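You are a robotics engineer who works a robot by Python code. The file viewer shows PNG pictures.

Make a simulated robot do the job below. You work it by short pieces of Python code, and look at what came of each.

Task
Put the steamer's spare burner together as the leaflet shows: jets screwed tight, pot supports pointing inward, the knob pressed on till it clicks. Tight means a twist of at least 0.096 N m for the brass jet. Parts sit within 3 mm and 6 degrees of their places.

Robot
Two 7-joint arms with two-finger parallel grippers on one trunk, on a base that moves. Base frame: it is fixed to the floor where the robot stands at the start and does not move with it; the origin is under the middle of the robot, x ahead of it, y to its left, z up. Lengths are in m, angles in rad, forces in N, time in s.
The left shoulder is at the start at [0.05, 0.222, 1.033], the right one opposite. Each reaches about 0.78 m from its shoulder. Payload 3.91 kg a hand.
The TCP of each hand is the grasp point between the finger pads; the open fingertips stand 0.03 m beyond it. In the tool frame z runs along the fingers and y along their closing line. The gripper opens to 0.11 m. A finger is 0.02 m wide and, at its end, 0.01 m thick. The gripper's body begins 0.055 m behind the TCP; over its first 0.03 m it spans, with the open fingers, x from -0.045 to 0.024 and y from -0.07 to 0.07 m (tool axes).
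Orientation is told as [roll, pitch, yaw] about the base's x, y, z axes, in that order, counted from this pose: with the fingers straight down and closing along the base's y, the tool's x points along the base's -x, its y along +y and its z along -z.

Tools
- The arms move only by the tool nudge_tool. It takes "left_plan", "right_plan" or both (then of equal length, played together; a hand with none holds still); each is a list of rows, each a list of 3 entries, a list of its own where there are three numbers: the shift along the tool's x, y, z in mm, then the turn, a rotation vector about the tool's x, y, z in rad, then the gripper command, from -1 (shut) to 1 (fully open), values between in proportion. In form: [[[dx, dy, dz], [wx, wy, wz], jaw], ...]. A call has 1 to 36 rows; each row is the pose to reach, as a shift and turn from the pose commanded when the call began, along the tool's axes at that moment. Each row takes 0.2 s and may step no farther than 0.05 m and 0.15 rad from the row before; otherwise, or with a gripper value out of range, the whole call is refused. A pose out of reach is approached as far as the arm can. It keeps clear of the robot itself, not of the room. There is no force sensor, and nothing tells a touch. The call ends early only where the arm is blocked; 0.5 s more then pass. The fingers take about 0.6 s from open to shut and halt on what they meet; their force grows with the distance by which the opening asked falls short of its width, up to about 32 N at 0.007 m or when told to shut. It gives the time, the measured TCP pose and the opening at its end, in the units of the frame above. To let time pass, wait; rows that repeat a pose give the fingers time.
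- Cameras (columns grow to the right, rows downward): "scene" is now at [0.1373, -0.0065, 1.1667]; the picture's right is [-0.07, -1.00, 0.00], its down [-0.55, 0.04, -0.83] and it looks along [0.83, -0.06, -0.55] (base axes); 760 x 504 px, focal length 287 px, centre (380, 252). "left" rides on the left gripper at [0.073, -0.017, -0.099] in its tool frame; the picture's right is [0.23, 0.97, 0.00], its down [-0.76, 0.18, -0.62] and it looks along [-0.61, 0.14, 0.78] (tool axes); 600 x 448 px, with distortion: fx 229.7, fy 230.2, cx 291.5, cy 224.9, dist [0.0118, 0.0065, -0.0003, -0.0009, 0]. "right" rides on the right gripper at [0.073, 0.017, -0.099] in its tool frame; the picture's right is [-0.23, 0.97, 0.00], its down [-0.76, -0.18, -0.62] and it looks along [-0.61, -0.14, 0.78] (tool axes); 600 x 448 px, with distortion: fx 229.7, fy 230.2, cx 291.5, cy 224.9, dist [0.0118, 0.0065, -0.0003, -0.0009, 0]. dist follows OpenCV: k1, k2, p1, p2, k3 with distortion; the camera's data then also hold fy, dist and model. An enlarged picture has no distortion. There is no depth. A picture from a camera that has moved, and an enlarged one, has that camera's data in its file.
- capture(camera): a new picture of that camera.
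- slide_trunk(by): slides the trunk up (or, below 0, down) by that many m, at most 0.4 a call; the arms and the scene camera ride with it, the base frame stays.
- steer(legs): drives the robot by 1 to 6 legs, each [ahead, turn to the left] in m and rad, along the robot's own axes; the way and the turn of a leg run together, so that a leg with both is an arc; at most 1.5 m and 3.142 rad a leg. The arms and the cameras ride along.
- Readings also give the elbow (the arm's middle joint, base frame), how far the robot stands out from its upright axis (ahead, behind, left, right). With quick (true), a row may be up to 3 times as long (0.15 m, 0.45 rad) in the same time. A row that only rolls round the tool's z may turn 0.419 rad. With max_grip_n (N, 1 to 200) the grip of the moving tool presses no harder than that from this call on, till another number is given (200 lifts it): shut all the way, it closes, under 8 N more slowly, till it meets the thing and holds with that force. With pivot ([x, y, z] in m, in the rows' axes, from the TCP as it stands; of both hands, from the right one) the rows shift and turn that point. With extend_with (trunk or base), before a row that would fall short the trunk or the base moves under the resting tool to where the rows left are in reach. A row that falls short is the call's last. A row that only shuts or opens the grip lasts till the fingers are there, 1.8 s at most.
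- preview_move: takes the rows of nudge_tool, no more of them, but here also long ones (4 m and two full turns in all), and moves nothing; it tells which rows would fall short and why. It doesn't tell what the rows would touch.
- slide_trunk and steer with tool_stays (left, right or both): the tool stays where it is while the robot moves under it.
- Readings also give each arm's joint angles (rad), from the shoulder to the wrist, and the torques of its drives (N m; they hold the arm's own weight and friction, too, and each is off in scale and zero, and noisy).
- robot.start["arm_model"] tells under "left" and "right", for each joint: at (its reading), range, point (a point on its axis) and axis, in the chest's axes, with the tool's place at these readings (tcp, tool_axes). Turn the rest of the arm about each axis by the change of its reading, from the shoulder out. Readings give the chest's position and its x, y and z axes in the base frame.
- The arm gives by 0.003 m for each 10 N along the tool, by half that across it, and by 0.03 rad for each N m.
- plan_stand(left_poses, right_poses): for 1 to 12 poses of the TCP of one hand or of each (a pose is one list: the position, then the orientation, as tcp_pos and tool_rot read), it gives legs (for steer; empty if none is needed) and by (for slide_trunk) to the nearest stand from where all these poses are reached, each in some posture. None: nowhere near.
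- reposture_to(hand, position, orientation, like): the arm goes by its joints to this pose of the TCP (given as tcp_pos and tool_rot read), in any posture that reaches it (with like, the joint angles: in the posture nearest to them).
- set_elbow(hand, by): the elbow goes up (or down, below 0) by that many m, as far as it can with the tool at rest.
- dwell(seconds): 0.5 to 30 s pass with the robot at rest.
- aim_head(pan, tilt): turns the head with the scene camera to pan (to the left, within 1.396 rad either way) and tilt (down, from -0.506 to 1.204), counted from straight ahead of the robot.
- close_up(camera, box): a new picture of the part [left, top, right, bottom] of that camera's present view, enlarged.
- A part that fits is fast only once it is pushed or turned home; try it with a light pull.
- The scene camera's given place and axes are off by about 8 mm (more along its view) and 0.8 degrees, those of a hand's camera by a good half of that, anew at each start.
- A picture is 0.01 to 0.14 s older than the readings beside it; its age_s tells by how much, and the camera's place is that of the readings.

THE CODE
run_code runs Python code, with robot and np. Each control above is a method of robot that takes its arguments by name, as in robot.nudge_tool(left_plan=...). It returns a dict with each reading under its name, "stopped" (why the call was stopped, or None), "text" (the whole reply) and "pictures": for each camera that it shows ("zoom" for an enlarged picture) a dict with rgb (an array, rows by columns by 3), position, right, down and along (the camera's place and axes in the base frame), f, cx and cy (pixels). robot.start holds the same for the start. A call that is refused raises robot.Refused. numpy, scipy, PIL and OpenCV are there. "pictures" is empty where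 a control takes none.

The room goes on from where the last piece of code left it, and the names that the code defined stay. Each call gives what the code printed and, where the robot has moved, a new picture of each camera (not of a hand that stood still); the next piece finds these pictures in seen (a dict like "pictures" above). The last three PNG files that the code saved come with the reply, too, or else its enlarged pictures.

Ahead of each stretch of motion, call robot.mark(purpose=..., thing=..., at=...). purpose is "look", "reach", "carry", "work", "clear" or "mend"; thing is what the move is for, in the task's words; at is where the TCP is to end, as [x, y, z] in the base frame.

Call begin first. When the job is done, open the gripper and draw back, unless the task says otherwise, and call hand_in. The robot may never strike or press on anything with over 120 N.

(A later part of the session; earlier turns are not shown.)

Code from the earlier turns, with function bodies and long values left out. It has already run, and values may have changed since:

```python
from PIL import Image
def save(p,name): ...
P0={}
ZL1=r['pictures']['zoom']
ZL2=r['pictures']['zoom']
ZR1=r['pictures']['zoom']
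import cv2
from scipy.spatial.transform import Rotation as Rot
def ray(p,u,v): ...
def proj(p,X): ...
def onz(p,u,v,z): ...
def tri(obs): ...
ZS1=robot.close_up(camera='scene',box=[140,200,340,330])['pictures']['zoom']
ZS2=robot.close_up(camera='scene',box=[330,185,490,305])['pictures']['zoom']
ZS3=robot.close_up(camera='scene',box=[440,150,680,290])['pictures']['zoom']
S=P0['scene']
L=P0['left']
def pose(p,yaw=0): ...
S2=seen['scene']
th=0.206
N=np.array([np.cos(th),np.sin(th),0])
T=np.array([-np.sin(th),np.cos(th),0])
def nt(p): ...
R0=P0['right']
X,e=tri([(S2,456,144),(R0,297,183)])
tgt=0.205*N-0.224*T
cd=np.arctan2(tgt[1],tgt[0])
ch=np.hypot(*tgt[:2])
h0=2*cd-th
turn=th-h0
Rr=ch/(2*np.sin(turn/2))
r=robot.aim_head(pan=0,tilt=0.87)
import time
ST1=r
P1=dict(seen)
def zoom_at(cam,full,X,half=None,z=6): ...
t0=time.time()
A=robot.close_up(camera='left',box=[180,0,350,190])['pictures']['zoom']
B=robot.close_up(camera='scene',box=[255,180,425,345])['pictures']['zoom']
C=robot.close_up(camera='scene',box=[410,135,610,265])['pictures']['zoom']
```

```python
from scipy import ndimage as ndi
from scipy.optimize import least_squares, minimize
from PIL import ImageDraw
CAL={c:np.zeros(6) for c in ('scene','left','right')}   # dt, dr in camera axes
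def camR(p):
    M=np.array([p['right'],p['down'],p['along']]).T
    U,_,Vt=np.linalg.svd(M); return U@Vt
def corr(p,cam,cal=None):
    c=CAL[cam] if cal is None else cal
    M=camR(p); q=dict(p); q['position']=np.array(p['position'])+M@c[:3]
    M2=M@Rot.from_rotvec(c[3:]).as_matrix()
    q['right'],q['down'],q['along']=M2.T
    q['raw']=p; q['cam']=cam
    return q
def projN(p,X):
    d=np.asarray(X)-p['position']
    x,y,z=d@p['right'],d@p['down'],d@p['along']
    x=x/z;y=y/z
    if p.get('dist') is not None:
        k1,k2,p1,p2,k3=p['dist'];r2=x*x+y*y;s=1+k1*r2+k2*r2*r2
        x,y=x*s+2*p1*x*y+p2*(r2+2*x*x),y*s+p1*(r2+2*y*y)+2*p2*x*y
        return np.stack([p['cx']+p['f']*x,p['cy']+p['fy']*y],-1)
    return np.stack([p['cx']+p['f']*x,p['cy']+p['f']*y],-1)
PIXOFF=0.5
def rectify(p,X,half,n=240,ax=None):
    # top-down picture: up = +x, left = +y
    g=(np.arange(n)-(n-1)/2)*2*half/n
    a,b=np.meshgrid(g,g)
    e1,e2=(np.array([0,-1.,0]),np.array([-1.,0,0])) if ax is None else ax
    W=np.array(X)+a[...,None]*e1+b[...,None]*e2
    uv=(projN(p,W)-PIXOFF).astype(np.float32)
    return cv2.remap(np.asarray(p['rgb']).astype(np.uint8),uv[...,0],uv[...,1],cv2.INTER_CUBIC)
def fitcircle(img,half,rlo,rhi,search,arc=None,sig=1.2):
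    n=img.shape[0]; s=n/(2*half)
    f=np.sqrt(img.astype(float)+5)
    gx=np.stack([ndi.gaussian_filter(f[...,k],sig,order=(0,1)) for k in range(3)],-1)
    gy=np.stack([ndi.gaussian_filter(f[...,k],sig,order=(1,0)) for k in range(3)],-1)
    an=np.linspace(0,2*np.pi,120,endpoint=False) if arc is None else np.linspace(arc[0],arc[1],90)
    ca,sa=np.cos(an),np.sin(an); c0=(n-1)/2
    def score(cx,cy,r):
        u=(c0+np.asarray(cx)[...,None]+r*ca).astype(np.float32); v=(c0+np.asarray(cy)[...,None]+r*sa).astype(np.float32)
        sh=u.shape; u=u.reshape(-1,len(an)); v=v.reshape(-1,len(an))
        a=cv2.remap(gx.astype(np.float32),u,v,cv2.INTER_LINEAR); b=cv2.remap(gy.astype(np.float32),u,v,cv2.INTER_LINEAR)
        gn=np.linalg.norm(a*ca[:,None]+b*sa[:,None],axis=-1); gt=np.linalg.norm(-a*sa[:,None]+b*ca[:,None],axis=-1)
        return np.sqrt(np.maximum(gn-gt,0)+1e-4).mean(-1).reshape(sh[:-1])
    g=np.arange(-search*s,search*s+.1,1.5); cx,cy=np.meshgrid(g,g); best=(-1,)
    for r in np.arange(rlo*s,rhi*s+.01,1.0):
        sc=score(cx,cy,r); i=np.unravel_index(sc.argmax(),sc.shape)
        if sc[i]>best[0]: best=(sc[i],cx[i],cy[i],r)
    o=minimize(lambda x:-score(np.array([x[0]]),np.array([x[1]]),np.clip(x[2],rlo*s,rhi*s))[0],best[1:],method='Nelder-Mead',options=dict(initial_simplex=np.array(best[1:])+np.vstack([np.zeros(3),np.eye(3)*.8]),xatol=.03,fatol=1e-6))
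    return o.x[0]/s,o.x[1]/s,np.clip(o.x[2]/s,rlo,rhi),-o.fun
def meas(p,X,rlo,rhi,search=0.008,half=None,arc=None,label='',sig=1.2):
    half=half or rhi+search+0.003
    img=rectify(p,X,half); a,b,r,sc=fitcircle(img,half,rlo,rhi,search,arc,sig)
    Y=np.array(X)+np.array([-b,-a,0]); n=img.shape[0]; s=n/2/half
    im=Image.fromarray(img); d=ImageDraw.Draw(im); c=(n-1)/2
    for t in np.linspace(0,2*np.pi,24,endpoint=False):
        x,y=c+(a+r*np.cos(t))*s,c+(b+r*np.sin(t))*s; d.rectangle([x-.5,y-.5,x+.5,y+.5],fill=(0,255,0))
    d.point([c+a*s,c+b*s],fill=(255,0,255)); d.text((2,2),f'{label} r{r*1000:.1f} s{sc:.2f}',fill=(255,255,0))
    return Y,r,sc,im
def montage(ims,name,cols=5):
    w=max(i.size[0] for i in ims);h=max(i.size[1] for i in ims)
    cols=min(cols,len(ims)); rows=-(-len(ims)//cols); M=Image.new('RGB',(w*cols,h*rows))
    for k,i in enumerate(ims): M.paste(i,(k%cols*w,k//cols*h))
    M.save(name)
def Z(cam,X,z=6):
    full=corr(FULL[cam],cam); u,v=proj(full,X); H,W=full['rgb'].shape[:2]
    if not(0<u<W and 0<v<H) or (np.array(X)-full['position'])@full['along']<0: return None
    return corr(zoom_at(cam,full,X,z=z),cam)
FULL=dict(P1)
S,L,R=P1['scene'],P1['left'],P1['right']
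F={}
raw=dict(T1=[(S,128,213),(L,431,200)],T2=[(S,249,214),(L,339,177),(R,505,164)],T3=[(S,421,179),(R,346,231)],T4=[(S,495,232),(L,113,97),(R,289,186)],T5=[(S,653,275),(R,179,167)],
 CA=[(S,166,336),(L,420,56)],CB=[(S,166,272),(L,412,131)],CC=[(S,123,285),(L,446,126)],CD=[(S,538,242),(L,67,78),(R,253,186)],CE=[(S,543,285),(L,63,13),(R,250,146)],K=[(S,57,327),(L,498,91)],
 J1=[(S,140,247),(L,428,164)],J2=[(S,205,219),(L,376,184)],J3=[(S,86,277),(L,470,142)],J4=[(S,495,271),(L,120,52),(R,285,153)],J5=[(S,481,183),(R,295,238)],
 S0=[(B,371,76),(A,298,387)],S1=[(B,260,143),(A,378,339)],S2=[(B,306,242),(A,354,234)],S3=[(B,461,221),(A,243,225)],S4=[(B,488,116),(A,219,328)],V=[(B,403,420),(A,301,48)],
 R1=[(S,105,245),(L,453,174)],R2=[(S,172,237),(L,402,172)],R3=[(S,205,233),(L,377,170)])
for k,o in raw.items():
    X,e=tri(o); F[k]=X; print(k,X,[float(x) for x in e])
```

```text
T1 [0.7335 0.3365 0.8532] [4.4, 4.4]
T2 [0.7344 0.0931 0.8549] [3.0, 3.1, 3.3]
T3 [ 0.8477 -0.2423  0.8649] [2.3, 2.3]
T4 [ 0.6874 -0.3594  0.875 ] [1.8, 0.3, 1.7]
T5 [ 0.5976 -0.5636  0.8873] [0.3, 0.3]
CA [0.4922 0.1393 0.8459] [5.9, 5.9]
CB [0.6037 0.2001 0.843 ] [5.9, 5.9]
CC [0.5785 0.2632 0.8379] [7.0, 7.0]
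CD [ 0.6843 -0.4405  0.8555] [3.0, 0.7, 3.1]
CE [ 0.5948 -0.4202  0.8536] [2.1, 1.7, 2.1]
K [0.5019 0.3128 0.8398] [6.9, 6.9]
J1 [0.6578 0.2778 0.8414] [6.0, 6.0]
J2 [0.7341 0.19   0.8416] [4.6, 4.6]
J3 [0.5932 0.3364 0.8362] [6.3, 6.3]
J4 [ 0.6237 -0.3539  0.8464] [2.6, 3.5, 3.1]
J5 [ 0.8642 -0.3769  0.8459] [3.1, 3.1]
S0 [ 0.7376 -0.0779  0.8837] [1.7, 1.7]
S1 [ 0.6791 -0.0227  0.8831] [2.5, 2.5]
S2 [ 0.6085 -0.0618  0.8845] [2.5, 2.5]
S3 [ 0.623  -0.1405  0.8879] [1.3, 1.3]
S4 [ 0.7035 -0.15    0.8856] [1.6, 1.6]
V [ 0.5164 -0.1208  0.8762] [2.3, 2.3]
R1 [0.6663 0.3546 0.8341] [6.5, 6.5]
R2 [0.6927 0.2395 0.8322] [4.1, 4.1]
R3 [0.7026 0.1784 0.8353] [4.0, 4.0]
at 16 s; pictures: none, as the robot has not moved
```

```python
OBS=[]  # dict(view,cam,p(raw pose),name,d(cam dir),sig(rad))
def addobs(view,cam,p,name,uv=None,X=None,sig=0.001):
    rawp=p.get('raw',p)
    if X is not None: d=np.array(X)-p['position']; d/=np.linalg.norm(d)
    else: d=ray(p,*uv)[1]
    dc=camR(p).T@d
    global OBS
    OBS=[o for o in OBS if not(o['view']==view and o['cam']==cam and o['name']==name)]
    OBS.append(dict(view=view,cam=cam,pos=np.array(rawp['position']),M=camR(rawp),name=name,d=dc,sig=sig))
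def camof(p):
    for c in ('scene','left','right'):
        for P in (P0,P1):
            if np.allclose(p['position'],P[c]['position'],atol=1e-3): return c
for k,o in raw.items():
    for p,u,v in o: addobs('v1',camof(p),p,k,uv=(u+.5,v+.5),sig=1.0/p['f'])
raw0=dict(V=[(ZS2,468,366),(ZL2,339,97),(ZR1,375,191)],K=[(ZS1,107,393),(ZL1,478,155)],CA=[(ZS1,505,390),(ZL1,246,92)],CB=[(ZS1,441,239),(ZL1,284,242)],CC=[(ZS1,300,278),(ZL1,369,230)],
 J1=[(ZS1,325,194),(ZL1,357,302)],J2=[(ZS1,520,119),(ZL1,233,349)],T1=[(ZS1,275,100),(ZL1,382,388)],T2=[(ZS1,683,81),(ZL1,118,347)],J4=[(ZS3,287,328),(ZL2,45,149),(ZR1,140,306)],T4=[(ZS3,260,248),(ZL2,50,238)],
 S1=[(ZS2,211,156),(ZL2,485,311)],S0=[(ZS2,307,101),(ZL2,423,349)],S2=[(ZS2,301,225),(ZR1,461,274)],S3=[(ZS2,465,200)],S4=[(ZS2,452,123)],R2=[(ZS1,419,168),(ZL1,299,321)],J5=[(ZS3,178,179)],T3=[(ZS3,32,170)],T5=[(ZS3,661,298)],CD=[(ZS3,363,268)],CE=[(ZS3,415,342)],J3=[(ZS1,157,273)])
for k,o in raw0.items():
    for p,u,v in o: addobs('v0',camof(p),p,k,uv=(u+.5,v+.5),sig=1.5/p['f'])
GROUPS=[['T1','T2','T3','T4','T5'],['CA','CB','CC','CD','CE'],['J1','J2','J3','J4','J5'],['S0','S1','S2','S3','S4'],['R1','R2','R3']]
EXTRA=[]  # functions(cal,pts)->residuals
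VC={}
def BA(show=True,vt=0.0004,vr=0.0012):
    names=sorted({o['name'] for o in OBS}); ix={n:i for i,n in enumerate(names)}
    views=sorted({(o['view'],o['cam']) for o in OBS}); iv={n:i for i,n in enumerate(views)}
    cams=['scene','left','right']
    ci=np.array([cams.index(o['cam']) for o in OBS]); ni=np.array([ix[o['name']] for o in OBS]); vi=np.array([iv[(o['view'],o['cam'])] for o in OBS])
    pos=np.array([o['pos'] for o in OBS]);M=np.array([o['M'] for o in OBS]);D=np.array([o['d'] for o in OBS]);sg=np.array([o['sig'] for o in OBS])
    E1=np.cross(D,[0.01,1,0.02]);E1/=np.linalg.norm(E1,axis=1)[:,None];E2=np.cross(D,E1)
    x0=np.concatenate([np.concatenate([CAL[c] for c in cams]),np.concatenate([F[n] for n in names]),np.concatenate([VC.get(v,np.zeros(6)) for v in views])])
    pri=np.array([.005,.005,.008,.008,.008,.008]+[.003,.003,.004,.005,.005,.005]*2)
    nn=len(names)
    def parts(x):
        cal=x[:18].reshape(3,6);X=x[18:18+3*nn].reshape(-1,3);vc=x[18+3*nn:].reshape(-1,6)
        c=cal[ci]+vc[vi]
        q=np.einsum('nji,nj->ni',M,X[ni]-pos)-c[:,:3]
        q=Rot.from_rotvec(c[:,3:]).inv().apply(q); dist=np.linalg.norm(q,axis=1); q=q/dist[:,None]
        return cal,X,vc,np.stack([(q*E1).sum(1),(q*E2).sum(1)],1),dist
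    def res(x):
        cal,X,vc,e,dist=parts(x)
        e=(e/sg[:,None]).ravel(); e=np.sign(e)*np.sqrt(8*(np.sqrt(1+e*e/4)-1))
        out=[e,x[:18]/pri,(vc/np.array([vt]*3+[vr]*3)).ravel()]
        for g in GROUPS:
            z=np.array([X[ix[n],2] for n in g if n in ix]); out.append((z-z.mean())/0.0003)
        out.append(((X-x0[18:18+3*nn].reshape(-1,3))/0.1).ravel())
        for f in EXTRA: out.append(f(dict(zip(cams,cal)),{n:X[ix[n]] for n in names}))
        return np.concatenate(out)
    o=least_squares(res,x0,x_scale=0.001,method='trf')
    cal,X,vc,e,dist=parts(o.x)
    cov=np.linalg.inv(o.jac.T@o.jac); sd=np.sqrt(np.diag(cov))
    for i,c in enumerate(cams):
        CAL[c]=cal[i].copy()
        if show: print(c,np.round(cal[i]*1000,1),'sd',np.round(sd[6*i:6*i+6]*1000,1))
    for n in names: F[n]=X[ix[n]].copy()
    for v in views: VC[v]=vc[iv[v]].copy()
    global SD; SD={n:sd[18+3*ix[n]:21+3*ix[n]] for n in names}
    er=np.linalg.norm(e,axis=1)
    if show:
        print('cost',round(o.cost,1),'nobs',len(OBS),'rms mm',np.sqrt(np.mean((er*dist)**2))*1000)
        for i in np.argsort(-er/sg)[:6]: print('  ',OBS[i]['view'],OBS[i]['cam'],OBS[i]['name'],round(er[i]/sg[i],1),'sig',round(er[i]*dist[i]*1000,2),'mm')
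BA()
for k in F: print(k,F[k],np.round(SD[k]*1000,1))
```

```text
scene [  2.9   3.2  -5.6 -10.2 -15.4  11. ] sd [2.5 2.5 2.5 3.6 2.8 2.1]
left [ 0.1 -0.5  6.  -1.   4.7  3.7] sd [2.2 2.2 2.5 3.6 2.7 2.5]
right [-0.  -0.4 -7.7  1.7  0.3  1.4] sd [2.4 2.3 2.7 4.  3.9 3.5]
cost 29.2 nobs 95 rms mm 1.3303017734849865
   v0 left J1 1.8 sig 2.36 mm
   v1 scene CC 1.5 sig 3.4 mm
   v1 scene J5 1.5 sig 3.6 mm
   v0 scene CD 1.4 sig 1.79 mm
   v1 left J4 1.1 sig 2.87 mm
   v0 left J4 1.1 sig 1.98 mm
T1 [0.7331 0.3448 0.8542] [3.3 3.  2.7]
T2 [0.7338 0.1003 0.8542] [2.8 2.5 2.7]
T3 [ 0.8521 -0.2387  0.8542] [3.6 2.8 2.7]
T4 [ 0.6954 -0.363   0.8543] [2.7 2.9 2.7]
T5 [ 0.6056 -0.5862  0.8543] [3.  3.9 2.7]
CA [0.491  0.1533 0.8335] [2.4 2.3 2.5]
CB [0.607  0.2146 0.8335] [2.7 2.5 2.5]
CC [0.5799 0.2763 0.8335] [2.7 2.6 2.5]
CD [ 0.693  -0.4461  0.8335] [2.9 3.1 2.5]
CE [ 0.598  -0.425   0.8335] [2.6 3.  2.5]
K [0.5004 0.3278 0.8349] [2.8 3.  3. ]
J1 [0.6604 0.2957 0.8305] [3.  2.8 2.7]
J2 [0.7387 0.205  0.8305] [3.1 2.6 2.7]
J3 [0.5939 0.3541 0.8305] [3.  3.1 2.7]
J4 [ 0.6259 -0.3548  0.8305] [2.6 2.8 2.6]
J5 [ 0.8722 -0.3786  0.8305] [3.8 3.2 2.7]
S0 [ 0.7447 -0.0715  0.8694] [2.4 2.4 2.5]
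S1 [ 0.6845 -0.0149  0.8695] [2.3 2.3 2.5]
S2 [ 0.6125 -0.0552  0.8695] [2.2 2.3 2.4]
S3 [ 0.6288 -0.1363  0.8695] [2.2 2.3 2.5]
S4 [ 0.7104 -0.1463  0.8694] [2.3 2.4 2.5]
V [ 0.5185 -0.1158  0.8556] [2.2 2.3 2.4]
R1 [0.6706 0.3752 0.8234] [3.6 4.6 3.3]
R2 [0.6968 0.2561 0.8234] [3.5 2.9 3.2]
R3 [0.7077 0.1928 0.8234] [3.4 3.5 3.3]
at 16 s; pictures: none, as the robot has not moved
```

```python
RAD=dict(T=(0.014,0.0175),C=(0.019,0.0235),K=(0.015,0.020),S=(0.0025,0.0045),V=(0.0025,0.0045),R=(0.009,0.0115),J=(0.0005,0.003))
ZP={}
def sweep(view,cam,names,search=0.004,fname='a.png',rad=None):
    ims=[];out={}
    for k in names:
        p=Z(cam,F[k])
        if p is None: continue
        ZP[(view,cam,k)]=p
        rr=(rad or RAD)[k[0]]
        Y,r,sc,im=meas(p,F[k],*rr,search=search,label=k,half=rr[1]+search+0.004)
        out[k]=(p,Y,r,sc); ims.append(im)
        print(k,np.round((Y-F[k])[:2]*1000,1),round(r*1000,2),round(sc,2),end=' | ')
    montage(ims,fname,cols=6); print()
    return out
oS=sweep('v1','scene',['T1','T2','T3','T4','T5','CA','CB','CC','CD','CE','K','S0','S1','S2','S3','S4','V','R1','R2','R3'],fname='a.png')
oL=sweep('v1','left',['T1','T2','T4','CA','CB','CC','CD','CE','K','S0','S1','S2','S3','S4','V','R1','R2','R3'],fname='b.png')
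oR=sweep('v1','right',['T2','T3','T4','T5','CD','CE','S1','S2','S3','V','R2','R3'],fname='c.png')
```

```text
T1 [0.7 2.2] 16.01 1.0 | T2 [-0.4  1.2] 16.05 1.27 | T3 [ 2.8 -0. ] 16.07 0.81 | T4 [ 0.8 -0.2] 16.1 1.29 | T5 [ 1.3 -2.2] 16.1 1.34 | CA [-0.5  0.5] 23.09 1.07 | CB [-0.   0.7] 23.15 0.94 | CC [-0.5  0.6] 23.01 0.96 | CD [ 0.4 -0.4] 23.13 1.01 | CE [ 0.3 -0.8] 23.16 1.05 | K [-0.4  2. ] 17.96 0.78 | S0 [2. 1.] 3.01 0.9 | S1 [1.1 0.8] 3.01 0.94 | S2 [0.7 0.7] 3.01 1.08 | S3 [0.6 0.6] 3.03 1.12 | S4 [1.5 0.6] 3.02 0.95 | V [0.4 0.5] 2.58 0.77 | R1 [0.9 3.1] 11.29 1.2 | R2 [-0.8 -0.7] 11.35 1.24 | R3 [0.5 1.1] 11.36 1.28 | 
T1 [-0.1 -0.7] 15.97 1.19 | T2 [-1.1 -0.5] 16.0 1.36 | T4 [ 0.6 -0.4] 16.05 1.44 | CA [ 0.6 -1.3] 22.8 1.01 | CB [ 0.6 -1.2] 22.8 1.02 | CC [ 0.3 -1.2] 22.83 1.08 | CD [ 1.  -0.6] 23.08 1.06 | CE [ 1. -1.] 23.03 0.87 | K [ 0.3 -1. ] 17.77 0.89 | S0 [ 0.8 -0.1] 3.0 1.07 | S1 [ 0.2 -0.7] 3.02 1.27 | S2 [ 0.2 -0.7] 3.04 1.53 | S3 [ 0.  -0.5] 3.06 1.44 | S4 [ 0.6 -0.4] 3.01 1.19 | V [-0.4 -0.2] 4.25 1.1 | R1 [2.1 1.5] 11.36 1.04 | R2 [ 0.2 -2. ] 11.41 1.06 | R3 [1.6 0.1] 11.42 1.06 | 
T2 [-0.8 -3.7] 14.0 0.68 | T3 [ 0.6 -1.7] 15.84 0.71 | T4 [ 0.6 -0.3] 15.94 1.23 | T5 [ 1.9 -0.2] 15.99 1.06 | CD [ 0.7 -0.3] 22.77 0.92 | CE [ 1.5 -0.8] 22.76 0.94 | S1 [ 0.6 -3.9] 2.95 0.8 | S2 [ 1.3 -3.3] 2.96 0.93 | S3 [ 0.9 -2.1] 2.99 1.11 | V [ 1.3 -2.8] 2.5 0.57 | R2 [-0.7 -3.8] 9.87 0.26 | R3 [-1.5 -4. ] 11.5 0.28 |
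at 16 s; pictures: a.png, b.png, c.png
```

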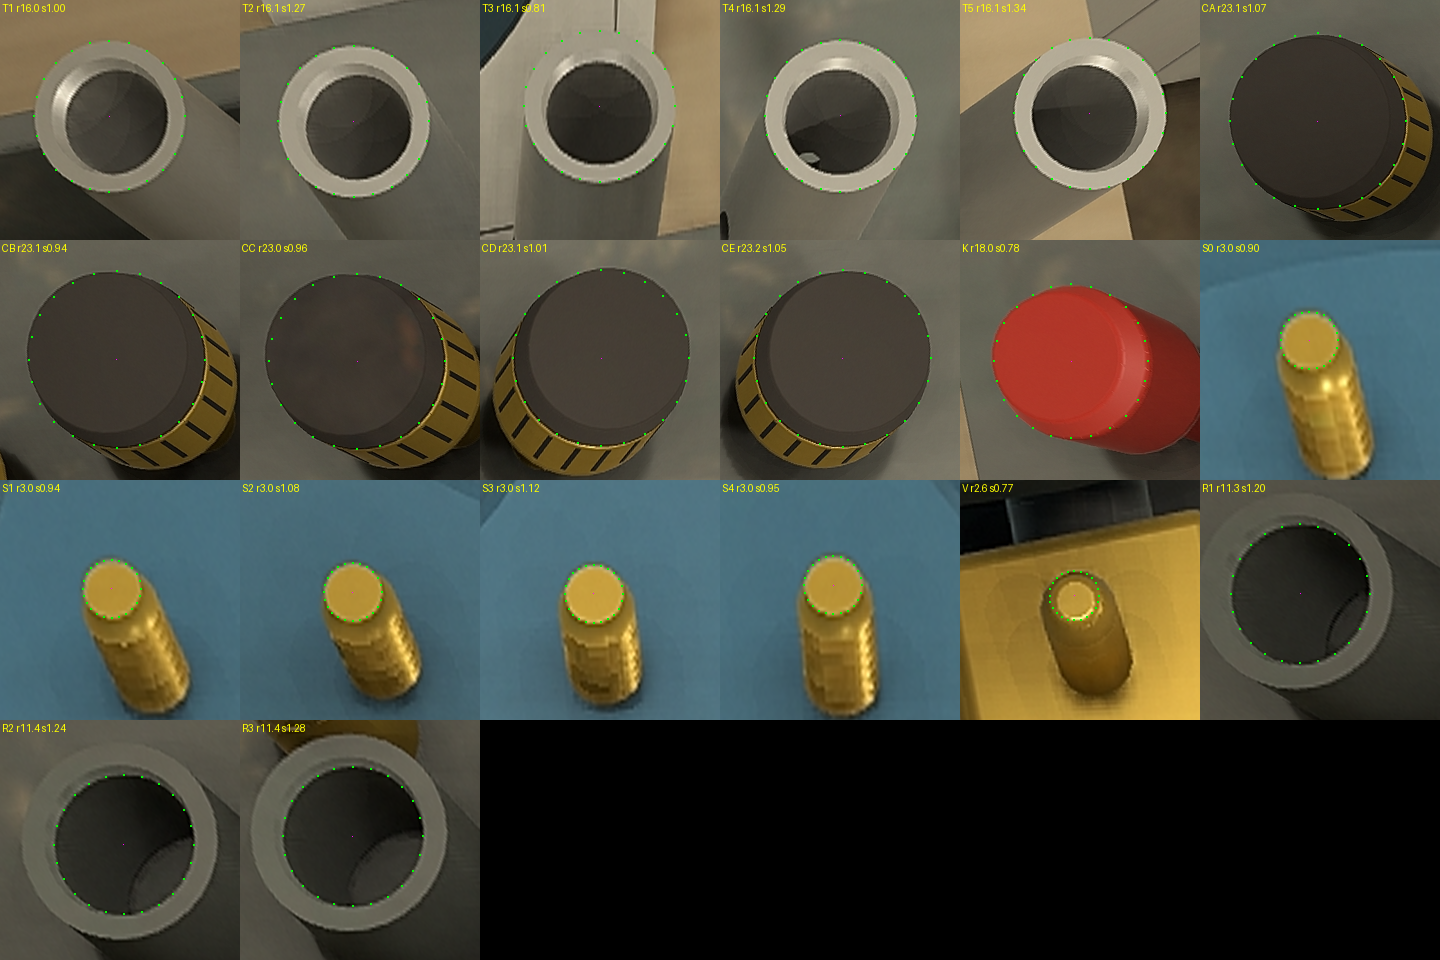

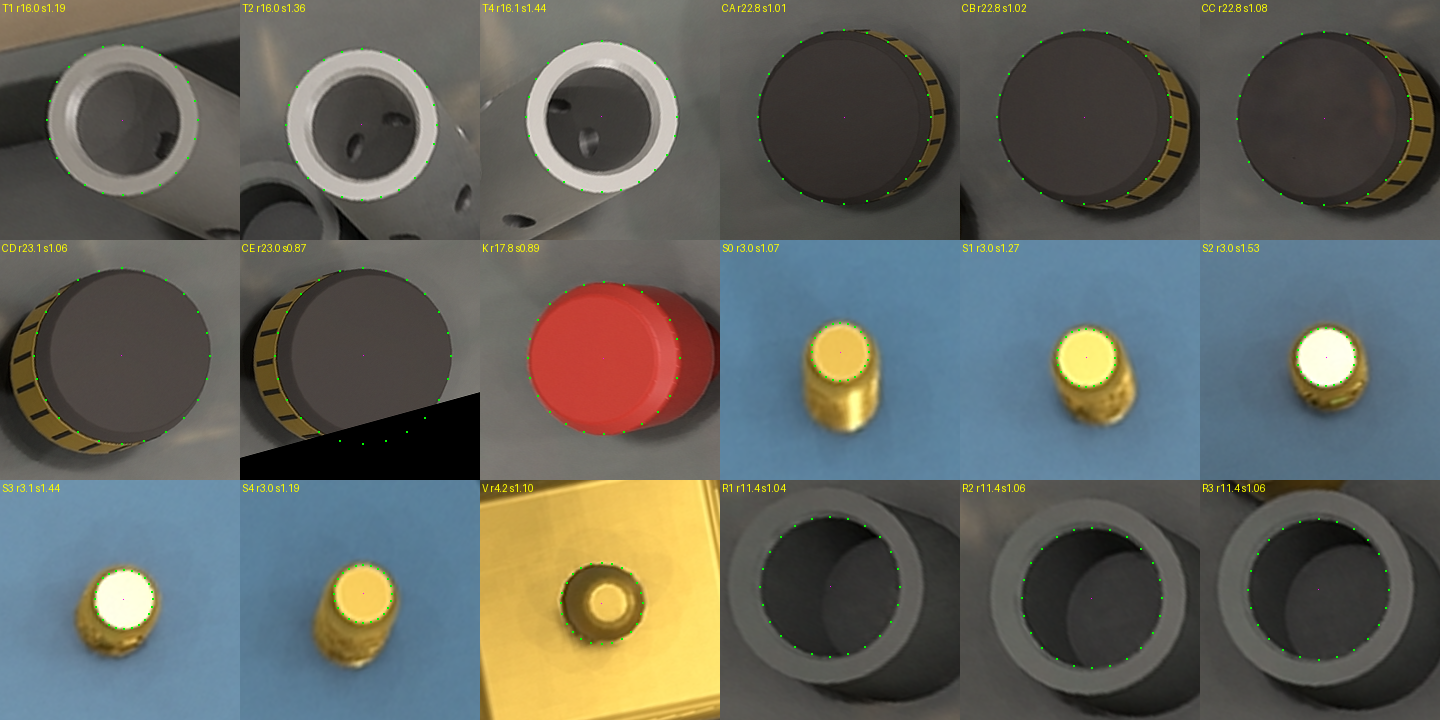

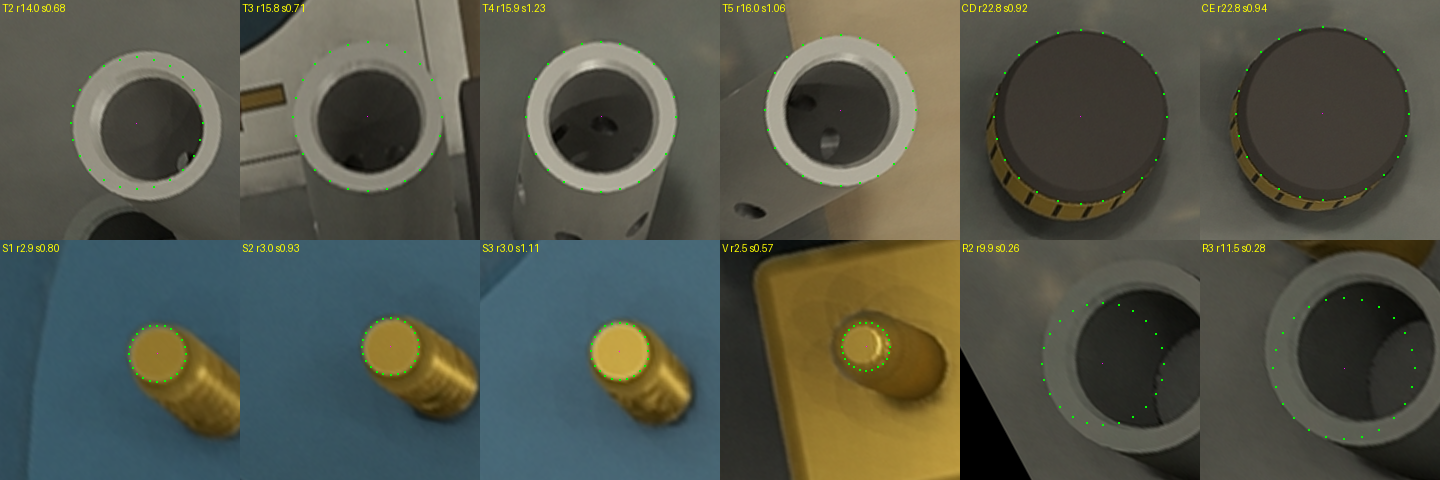

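```python
RAD=dict(T=(0.0155,0.0165),C=(0.0222,0.0235),K=(0.0173,0.0185),S=(0.0027,0.0033),V=(0.0016,0.0023),R=(0.0152,0.0165))
WT=dict(T=0.4,C=2.5,K=3.5,S=0.4,V=0.7,R=0.6)
def commit(view,cam,out,skip=(),minsc=0.65):
    for k,(p,Y,r,sc) in out.items():
        if k in skip or sc<minsc: continue
        addobs(view,cam,p,k,X=Y,sig=WT[k[0]]/p['f'] if k[0] not in 'CK' else WT[k[0]]*0.0002/np.linalg.norm(Y-p['position']))
def sweepimg(view,cam,pics,names,search=0.005):
    out={};ims=[]
    for k in names:
        for p0 in pics:
            p=corr(p0,cam); u,v=proj(p,F[k]); H,W=p['rgb'].shape[:2]
            if 15<u<W-15 and 15<v<H-15:
                rr=RAD[k[0]]; Y,r,sc,im=meas(p,F[k],*rr,search=search,label=k,half=rr[1]+search+0.004); out[k]=(p,Y,r,sc); ims.append(im); break
    return out,ims
allims=[]
OBS=[o for o in OBS if o['name'][0] in 'J']
for o in OBS: o['sig']*=2
for cam,pics,names in [('scene',[ZS2,ZS1,ZS3],['T1','T2','T3','T4','T5','S0','S1','S2','S3','S4','R1','R2','R3']),('left',[ZL1,ZL2],['T1','T2','T4','S0','S1','R1','R2','R3']),('right',[ZR1],['S2'])]:
    out,ims=sweepimg('v0',cam,pics,names); commit('v0',cam,out,minsc=0.5); allims+=ims
montage(allims,'a.png',cols=8)
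oS=sweep('v1','scene',['T1','T2','T3','T4','T5','CA','CB','CC','CD','CE','K','S0','S1','S2','S3','S4','V','R1','R2','R3'],fname='x.png');commit('v1','scene',oS)
oL=sweep('v1','left',['T1','T2','T4','CA','CB','CC','CD','K','S0','S1','S2','S3','S4','V','R1','R2','R3'],fname='b.png');commit('v1','left',oL)
oR=sweep('v1','right',['T2','T3','T4','T5','CD','CE','S1','S2','S3','V','R2','R3'],search=0.009,fname='c.png');commit('v1','right',oR,minsc=0.55)
BA()
for k in F: print(k,F[k],np.round(SD[k]*1000,1))
```

```text
T1 [0.7 2.2] 16.01 0.99 | T2 [-0.4  1.2] 16.05 1.26 | T3 [ 2.7 -0. ] 16.04 0.8 | T4 [ 0.8 -0.1] 16.1 1.29 | T5 [ 1.3 -2.2] 16.1 1.34 | CA [-0.5  0.5] 23.09 1.07 | CB [-0.   0.7] 23.14 0.93 | CC [-0.5  0.6] 23.01 0.96 | CD [ 0.4 -0.4] 23.13 1.01 | CE [ 0.3 -0.8] 23.16 1.05 | K [-0.4  2. ] 17.99 0.76 | S0 [2.  1.1] 3.0 0.86 | S1 [1.1 0.8] 3.01 0.91 | S2 [0.7 0.7] 3.01 1.05 | S3 [0.6 0.6] 3.02 1.09 | S4 [1.5 0.6] 3.02 0.92 | V [-0.1  0.4] 2.0 1.04 | R1 [1.5 4. ] 15.9 0.81 | R2 [-0.2  0. ] 15.91 0.9 | R3 [1.2 1.8] 15.95 1.19 | 
T1 [-0.1 -0.6] 15.97 1.18 | T2 [-1.1 -0.4] 15.99 1.31 | T4 [ 0.6 -0.4] 16.05 1.4 | CA [ 0.6 -1.3] 22.8 1.01 | CB [ 0.6 -1.2] 22.8 1.02 | CC [ 0.3 -1.2] 22.83 1.08 | CD [ 0.9 -0.6] 23.08 1.06 | K [ 0.3 -1.1] 17.77 0.86 | S0 [ 0.8 -0.1] 3.0 1.02 | S1 [ 0.2 -0.7] 3.01 1.23 | S2 [ 0.2 -0.7] 3.04 1.48 | S3 [ 0.  -0.5] 3.07 1.4 | S4 [ 0.6 -0.4] 3.01 1.14 | V [-0.3 -0.9] 1.97 1.11 | R1 [2.3 2.3] 15.86 0.83 | R2 [ 0.5 -1.4] 15.88 0.92 | R3 [2.  0.7] 15.91 1.1 | 
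T2 [-1.3 -5.8] 15.79 1.16 | T3 [ 0.6 -1.7] 15.82 0.74 | T4 [ 0.6 -0.3] 15.94 1.25 | T5 [ 1.9 -0.2] 15.98 1.07 | CD [ 0.7 -0.3] 22.77 0.92 | CE [ 1.6 -0.8] 22.74 0.93 | S1 [ 0.6 -3.9] 2.95 0.9 | S2 [ 1.3 -3.2] 2.96 1.01 | S3 [ 0.9 -2.1] 2.99 1.21 | V [ 1.6 -2.3] 2.01 0.93 | R2 [ 0.6 -9.6] 15.65 0.88 | R3 [ 1.9 -6.7] 15.72 1.06 | 
scene [  2.4   2.   -1.8 -11.  -15.7  11.9] sd [2.  1.8 2.2 1.8 1.8 1.5]
left [-0.4  0.8  8.4  0.5  5.8  6.2] sd [1.9 1.8 2.1 2.6 1.6 1.8]
right [-0.4  0.7 -9.2  3.4  4.   3.6] sd [2.  1.8 2.2 2.4 1.7 2. ]
cost 17.0 nobs 91 rms mm 1.0036428161220934
   v0 left J1 1.1 sig 3.06 mm
   v1 scene J5 0.9 sig 4.36 mm
   v0 scene J1 0.6 sig 1.21 mm
   v1 left J4 0.6 sig 3.16 mm
   v1 scene J3 0.6 sig 3.05 mm
   v1 left S0 0.6 sig 0.09 mm
T1 [0.7348 0.3448 0.8545] [2.3 2.2 1.9]
T2 [0.7339 0.1005 0.8546] [2.1 2.  1.9]
T3 [ 0.8536 -0.2374  0.8546] [2.2 2.1 2. ]
T4 [ 0.6962 -0.3608  0.8546] [2.1 2.2 1.9]
T5 [ 0.6073 -0.5839  0.8546] [2.2 2.5 1.9]
CA [0.4932 0.1538 0.8328] [2.  2.1 2. ]
CB [0.6094 0.215  0.8328] [2.1 2.1 2. ]
CC [0.5821 0.2768 0.8328] [2.1 2.2 2. ]
CD [ 0.6943 -0.4442  0.8328] [2.2 2.3 2. ]
CE [ 0.5998 -0.4236  0.8328] [2.1 2.3 2. ]
K [0.5026 0.3285 0.8349] [2.2 2.9 2.7]
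J1 [0.6616 0.2949 0.8311] [3.6 3.1 2.7]
J2 [0.7394 0.2045 0.8311] [3.9 2.8 2.7]
J3 [0.5959 0.3531 0.8311] [3.8 3.7 2.7]
J4 [ 0.626  -0.3524  0.8311] [3.1 2.9 2.7]
J5 [ 0.8716 -0.3762  0.8311] [5.7 3.8 2.7]
S0 [ 0.7458 -0.0706  0.8705] [2.  2.  1.9]
S1 [ 0.6856 -0.0147  0.8706] [2.  2.  1.9]
S2 [ 0.6138 -0.0546  0.8705] [1.9 2.  1.9]
S3 [ 0.6297 -0.1352  0.8705] [1.9 2.  1.9]
S4 [ 0.7113 -0.1451  0.8705] [2.  2.  1.9]
V [ 0.5196 -0.115   0.8569] [2.  2.  1.9]
R1 [0.6755 0.3803 0.8215] [2.2 2.3 2. ]
R2 [0.6996 0.2569 0.8216] [2.2 2.1 1.9]
R3 [0.7118 0.1953 0.8216] [2.2 2.1 1.9]
at 16 s; pictures: x.png, b.png, c.png
```

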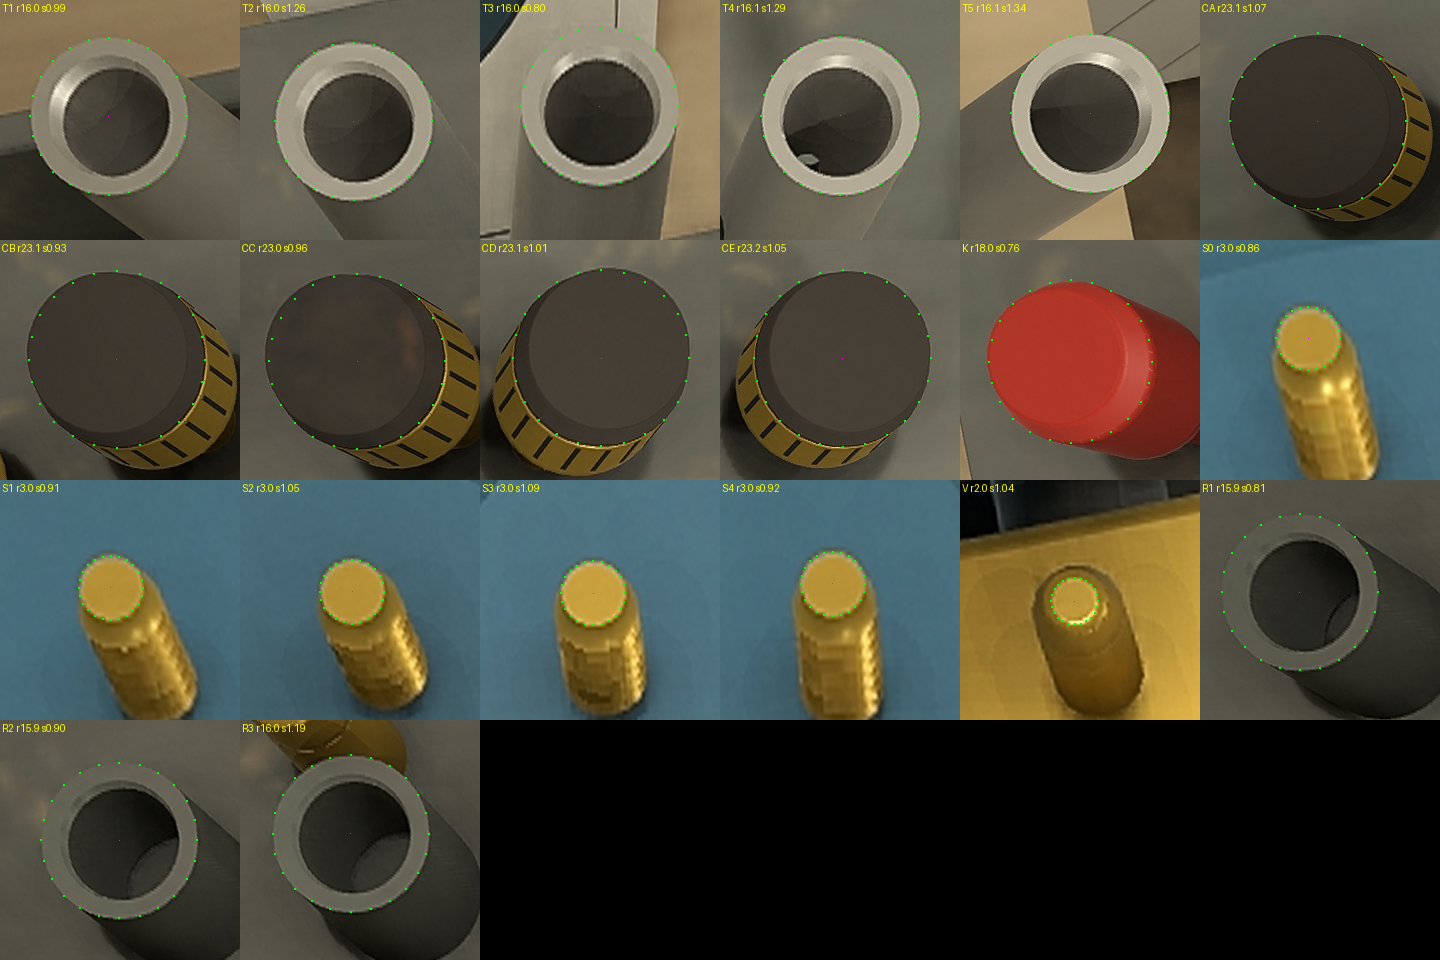

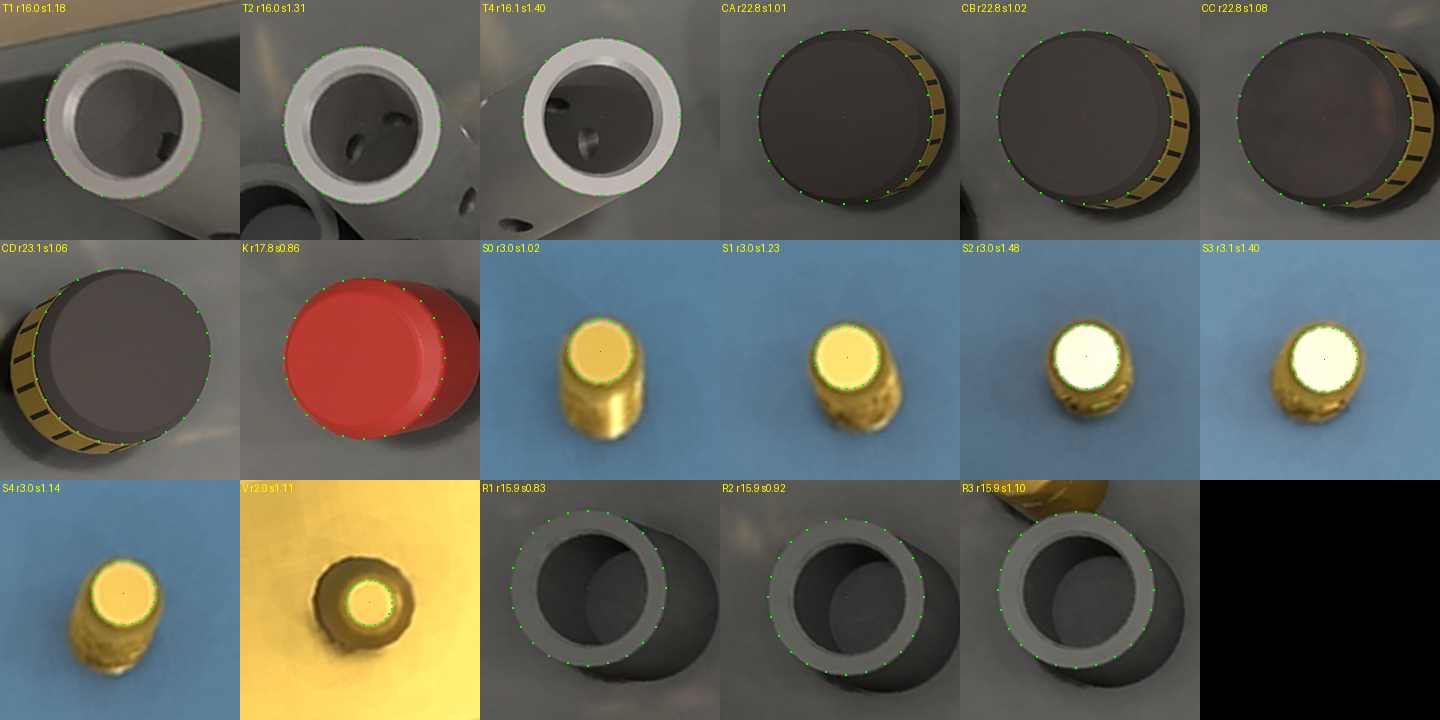

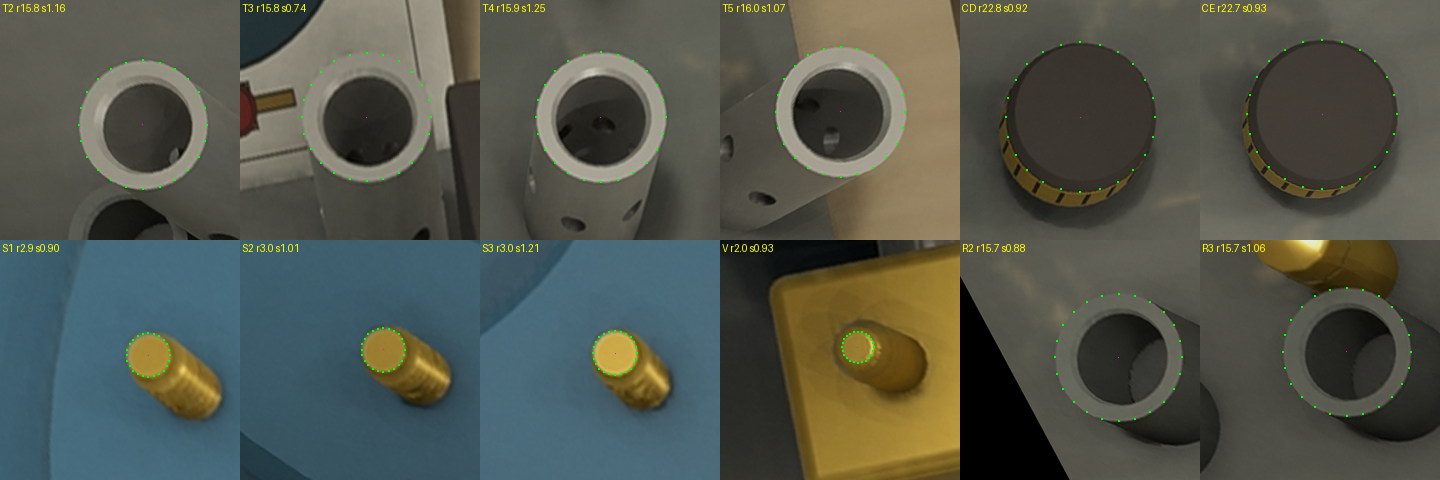

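```python
R0M=np.diag([-1.,1,-1])
def toolR(rpy): return Rot.from_euler('xyz',rpy).as_matrix()@R0M
def toolpose(st,h): return np.array(st[h+'_tcp_pos']),toolR(st[h+'_tool_rot'])
ims=[];FZ={}
for h in ('left','right'):
    p0,Rt=toolpose(ST1,h)
    print(h,'cam in tool',Rt.T@(FULL[h]['position']-p0),'\n',Rt.T@camR(FULL[h]))
    for s in (-1,1):
        p=Z(h,p0+Rt@np.array([0,s*0.056,0.018]),z=6); FZ[h,s]=p
        im=Image.fromarray(np.clip(p['rgb'].astype(float)*1.8,0,255).astype(np.uint8)); d=ImageDraw.Draw(im)
        for x in (-.01,.01):
            for y in (.055,.065):
                for z in (0.03,):
                    u,v=proj(p,p0+Rt@np.array([x,s*y,z])); d.ellipse([u-2,v-2,u+2,v+2],outline=(255,0,0))
        ims.append(im)
montage(ims,'a.png',cols=2)
ims=[]
for k in ['J1','J2','J3','J4','J5']:
    p=Z('scene',F[k]); u,v=proj(p,F[k]); ZP['v1','scene',k]=p
    ims.append(Image.fromarray(p['rgb']).crop((int(u-75),int(v-50),int(u+75),int(v+100))).resize((300,300),Image.BICUBIC))
for k,c in [('J1','left'),('J2','left'),('J3','left'),('J4','right'),('J5','right')]:
    p=Z(c,F[k]); u,v=proj(p,F[k]); ZP['v1',c,k]=p
    ims.append(Image.fromarray(p['rgb']).crop((int(u-75),int(v-85),int(u+75),int(v+65))).resize((300,300),Image.BICUBIC))
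montage(ims,'b.png')
```

```text
left cam in tool [ 0.0731 -0.0173 -0.0978] 
 [[ 0.2263 -0.7611 -0.6079]
 [ 0.9741  0.1781  0.1396]
 [ 0.002  -0.6237  0.7817]]
right cam in tool [ 0.0733  0.0162 -0.0992] 
 [[-0.2257 -0.7606 -0.6088]
 [ 0.9742 -0.1771 -0.1398]
 [-0.0015 -0.6246  0.7809]]
at 16 s; pictures: a.png, b.png
```

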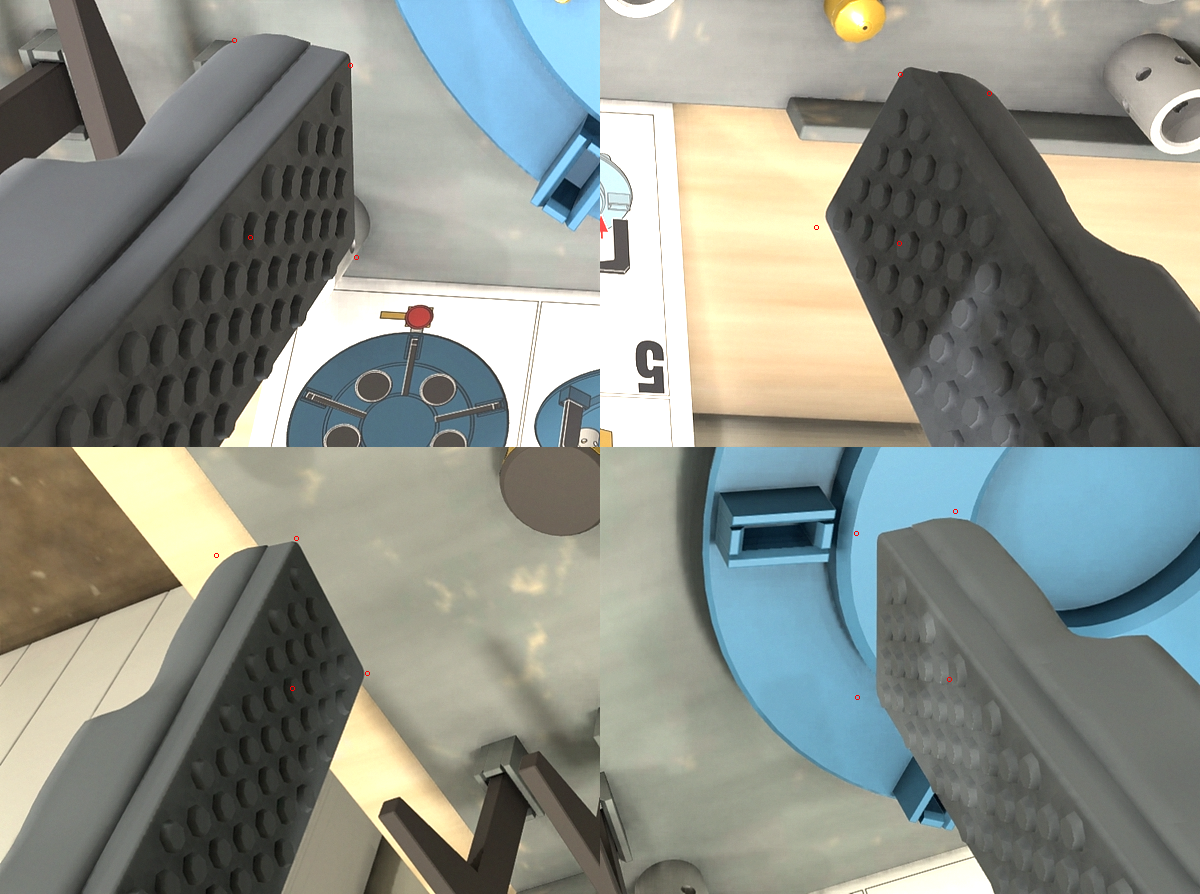

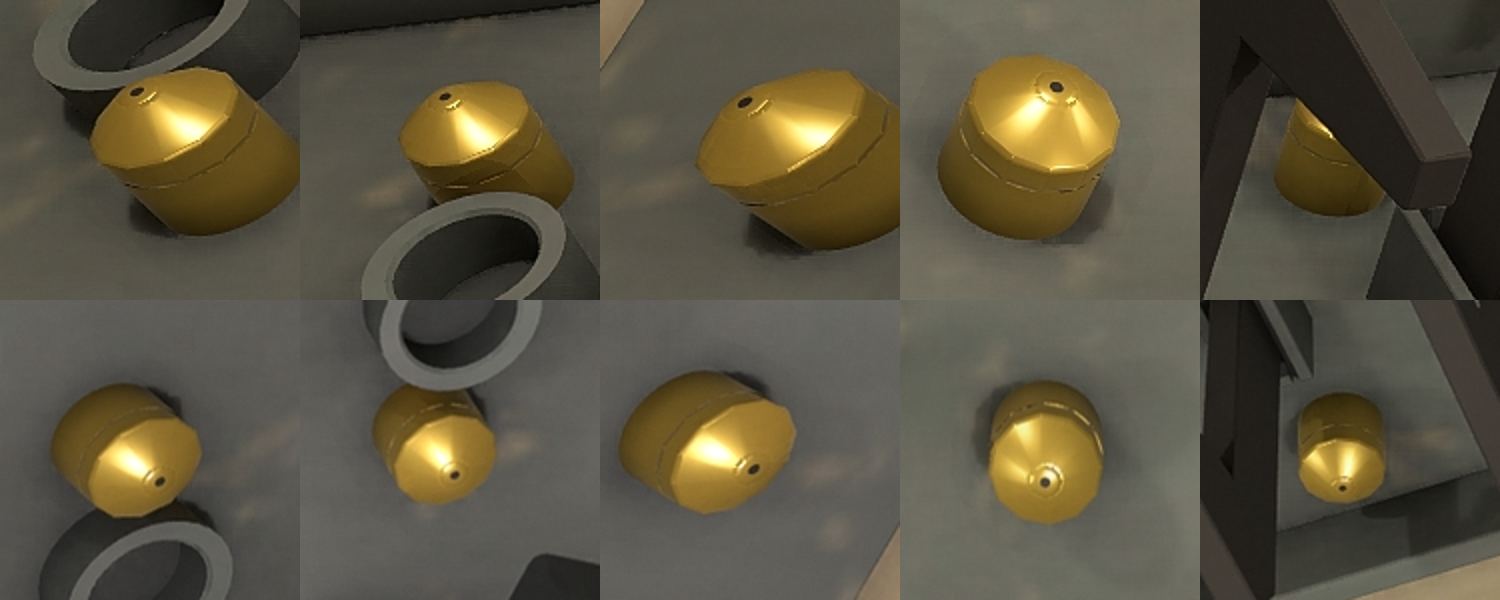

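```python
# jet tips from this stand first (dark orifice)
def darkdot(p,X,half=0.006,r=0.0011):
    img=rectify(p,X,half,n=160); s=160/(2*half)
    g=img[...,0].astype(float)+img[...,1]
    a=ndi.gaussian_filter(g,0.6*r*s); 
    ring=ndi.minimum_filter(ndi.gaussian_filter(g,0.3*r*s),size=3)
    yy,xx=np.mgrid[-40:41,-40:41]; rr=np.hypot(yy,xx); k=((rr>1.4*r*s)&(rr<2.0*r*s)).astype(float); k/=k.sum()
    sc=cv2.filter2D(np.sqrt(g),-1,k,borderType=cv2.BORDER_REPLICATE)-np.sqrt(a)
    gold=cv2.filter2D(np.clip(img[...,0].astype(float)-img[...,2],0,40),-1,k,borderType=cv2.BORDER_REPLICATE)/40
    sc=sc*gold**2
    i,j=np.unravel_index(sc.argmax(),sc.shape)
    a,b,rad,s2=fitcircle(img if False else rectify(p,np.array(X)+[-(i-79.5)/s,-(j-79.5)/s,0],0.003,n=100),0.003,0.0007,0.0012,0.0005,sig=2)
    Y=np.array(X)+[-(i-79.5)/s-b,-(j-79.5)/s-a,0]
    im=Image.fromarray(rectify(p,Y,0.014,n=240)); d=ImageDraw.Draw(im); d.point([119.5,119.5],fill=(0,255,0)); d.text((2,2),f'r{rad*1000:.2f} s{sc.max():.1f}',fill=(255,255,0))
    return Y,rad,sc.max(),im
OBS=[o for o in OBS if o['name'][0]!='J']
ims=[]
for (v,c,k),p in ZP.items():
    if k[0]=='J' and (c,k)!=('scene','J5'):
        Y,rad,sc,im=darkdot(p,F[k],half=0.009); ims.append(im); addobs(v,c,p,k,X=Y,sig=0.5/p['f'])
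montage(ims,'a.png')
BA()
for k in F:
    if k[0]=='J': print(k,F[k])
print({k:np.round(v*1000,2) for k,v in VC.items()})
robot.mark(purpose='reach',thing='stand in front of the burner',at=[0.6,0.015,1.243])
r=robot.steer(legs=[[0,0.165],[0.03,0]]); print(r['text']); print(nt(np.array(r['chest position'])))
```

```text
scene [  2.4   1.9  -1.7 -11.  -15.7  11.9] sd [2.  1.8 2.2 1.7 1.8 1.5]
left [-0.4  0.7  8.4  0.3  5.8  6.2] sd [1.9 1.8 2.1 2.6 1.6 1.8]
right [-0.4  0.7 -9.1  3.4  4.   3.7] sd [2.  1.8 2.2 2.4 1.7 2. ]
cost 14.4 nobs 80 rms mm 0.0650085318171002
   v1 left S0 0.6 sig 0.09 mm
   v0 left S0 0.5 sig 0.22 mm
   v0 left S1 0.5 sig 0.17 mm
   v0 left T1 0.4 sig 0.17 mm
   v0 right S2 0.4 sig 0.14 mm
   v0 left T4 0.3 sig 0.16 mm
J1 [0.6632 0.2981 0.8317]
J2 [0.7401 0.2058 0.8317]
J3 [0.5956 0.3535 0.8317]
J4 [ 0.628  -0.3531  0.8317]
J5 [ 0.8764 -0.3781  0.8317]
{('v0', 'left'): array([ 0.02, -0.  ,  0.2 ,  0.19, -0.02, -0.31]), ('v0', 'right'): array([-0.17, -0.02,  0.06,  0.12, -0.85,  0.06]), ('v0', 'scene'): array([-0.  ,  0.04, -0.04, -0.11, -0.02, -0.03]), ('v1', 'left'): array([-0.02,  0.02, -0.12, -0.17,  0.36,  0.67]), ('v1', 'right'): array([ 0.16,  0.03, -0.15,  0.08,  1.08,  0.16]), ('v1', 'scene'): array([ 0.02, -0.03,  0.04, -0.14, -0.33,  0.3 ])}
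time: 18.9
left_tcp_pos: [0.5702, 0.0053, 1.2434]
left_tool_rot: [-0.001, -0.002, 0.199]
left_gripper_width: 0.11
left_joint angles: [2.258, 0.447, -1.489, 1.407, -0.972, 2.011, -2.016]
left_joint torques: [10.81, 0.47, 4.54, -2.63, 0.19, -0.15, -0.15]
left_elbow: [0.4028, 0.1978, 1.3002]
right_tcp_pos: [0.541, -0.2702, 1.216]
right_tool_rot: [0.001, 0.0, 0.199]
right_gripper_width: 0.11
right_joint angles: [2.224, 0.709, -1.333, 1.84, -0.852, 2.011, -1.778]
right_joint torques: [8.68, -2.13, 4.63, -2.3, 0.12, -0.05, 0.02]
right_elbow: [0.5252, -0.5258, 1.2714]
trunk travel left (down, up): [-0.365, 0.118]
robot x, y, heading: [0.2132, -0.1817, 0.201]
stands out: [0.434, 0.293, 0.397, 0.466]
chest position: [0.2128, -0.1787, 1.1233]
chest axes: [[0.9802, 0.1982, 0.0], [-0.1982, 0.9802, 0.0], [0.0, 0.0, 1.0]]
head pan, tilt: [0.002, 0.869]
stopped in leg 2: the robot was blocked (the scanner: something stands in the base's way); the commanded pose is now the measured one
[ 0.1717 -0.2184  1.1233]
at 19 s; pictures: scene, right, left, a.png
```

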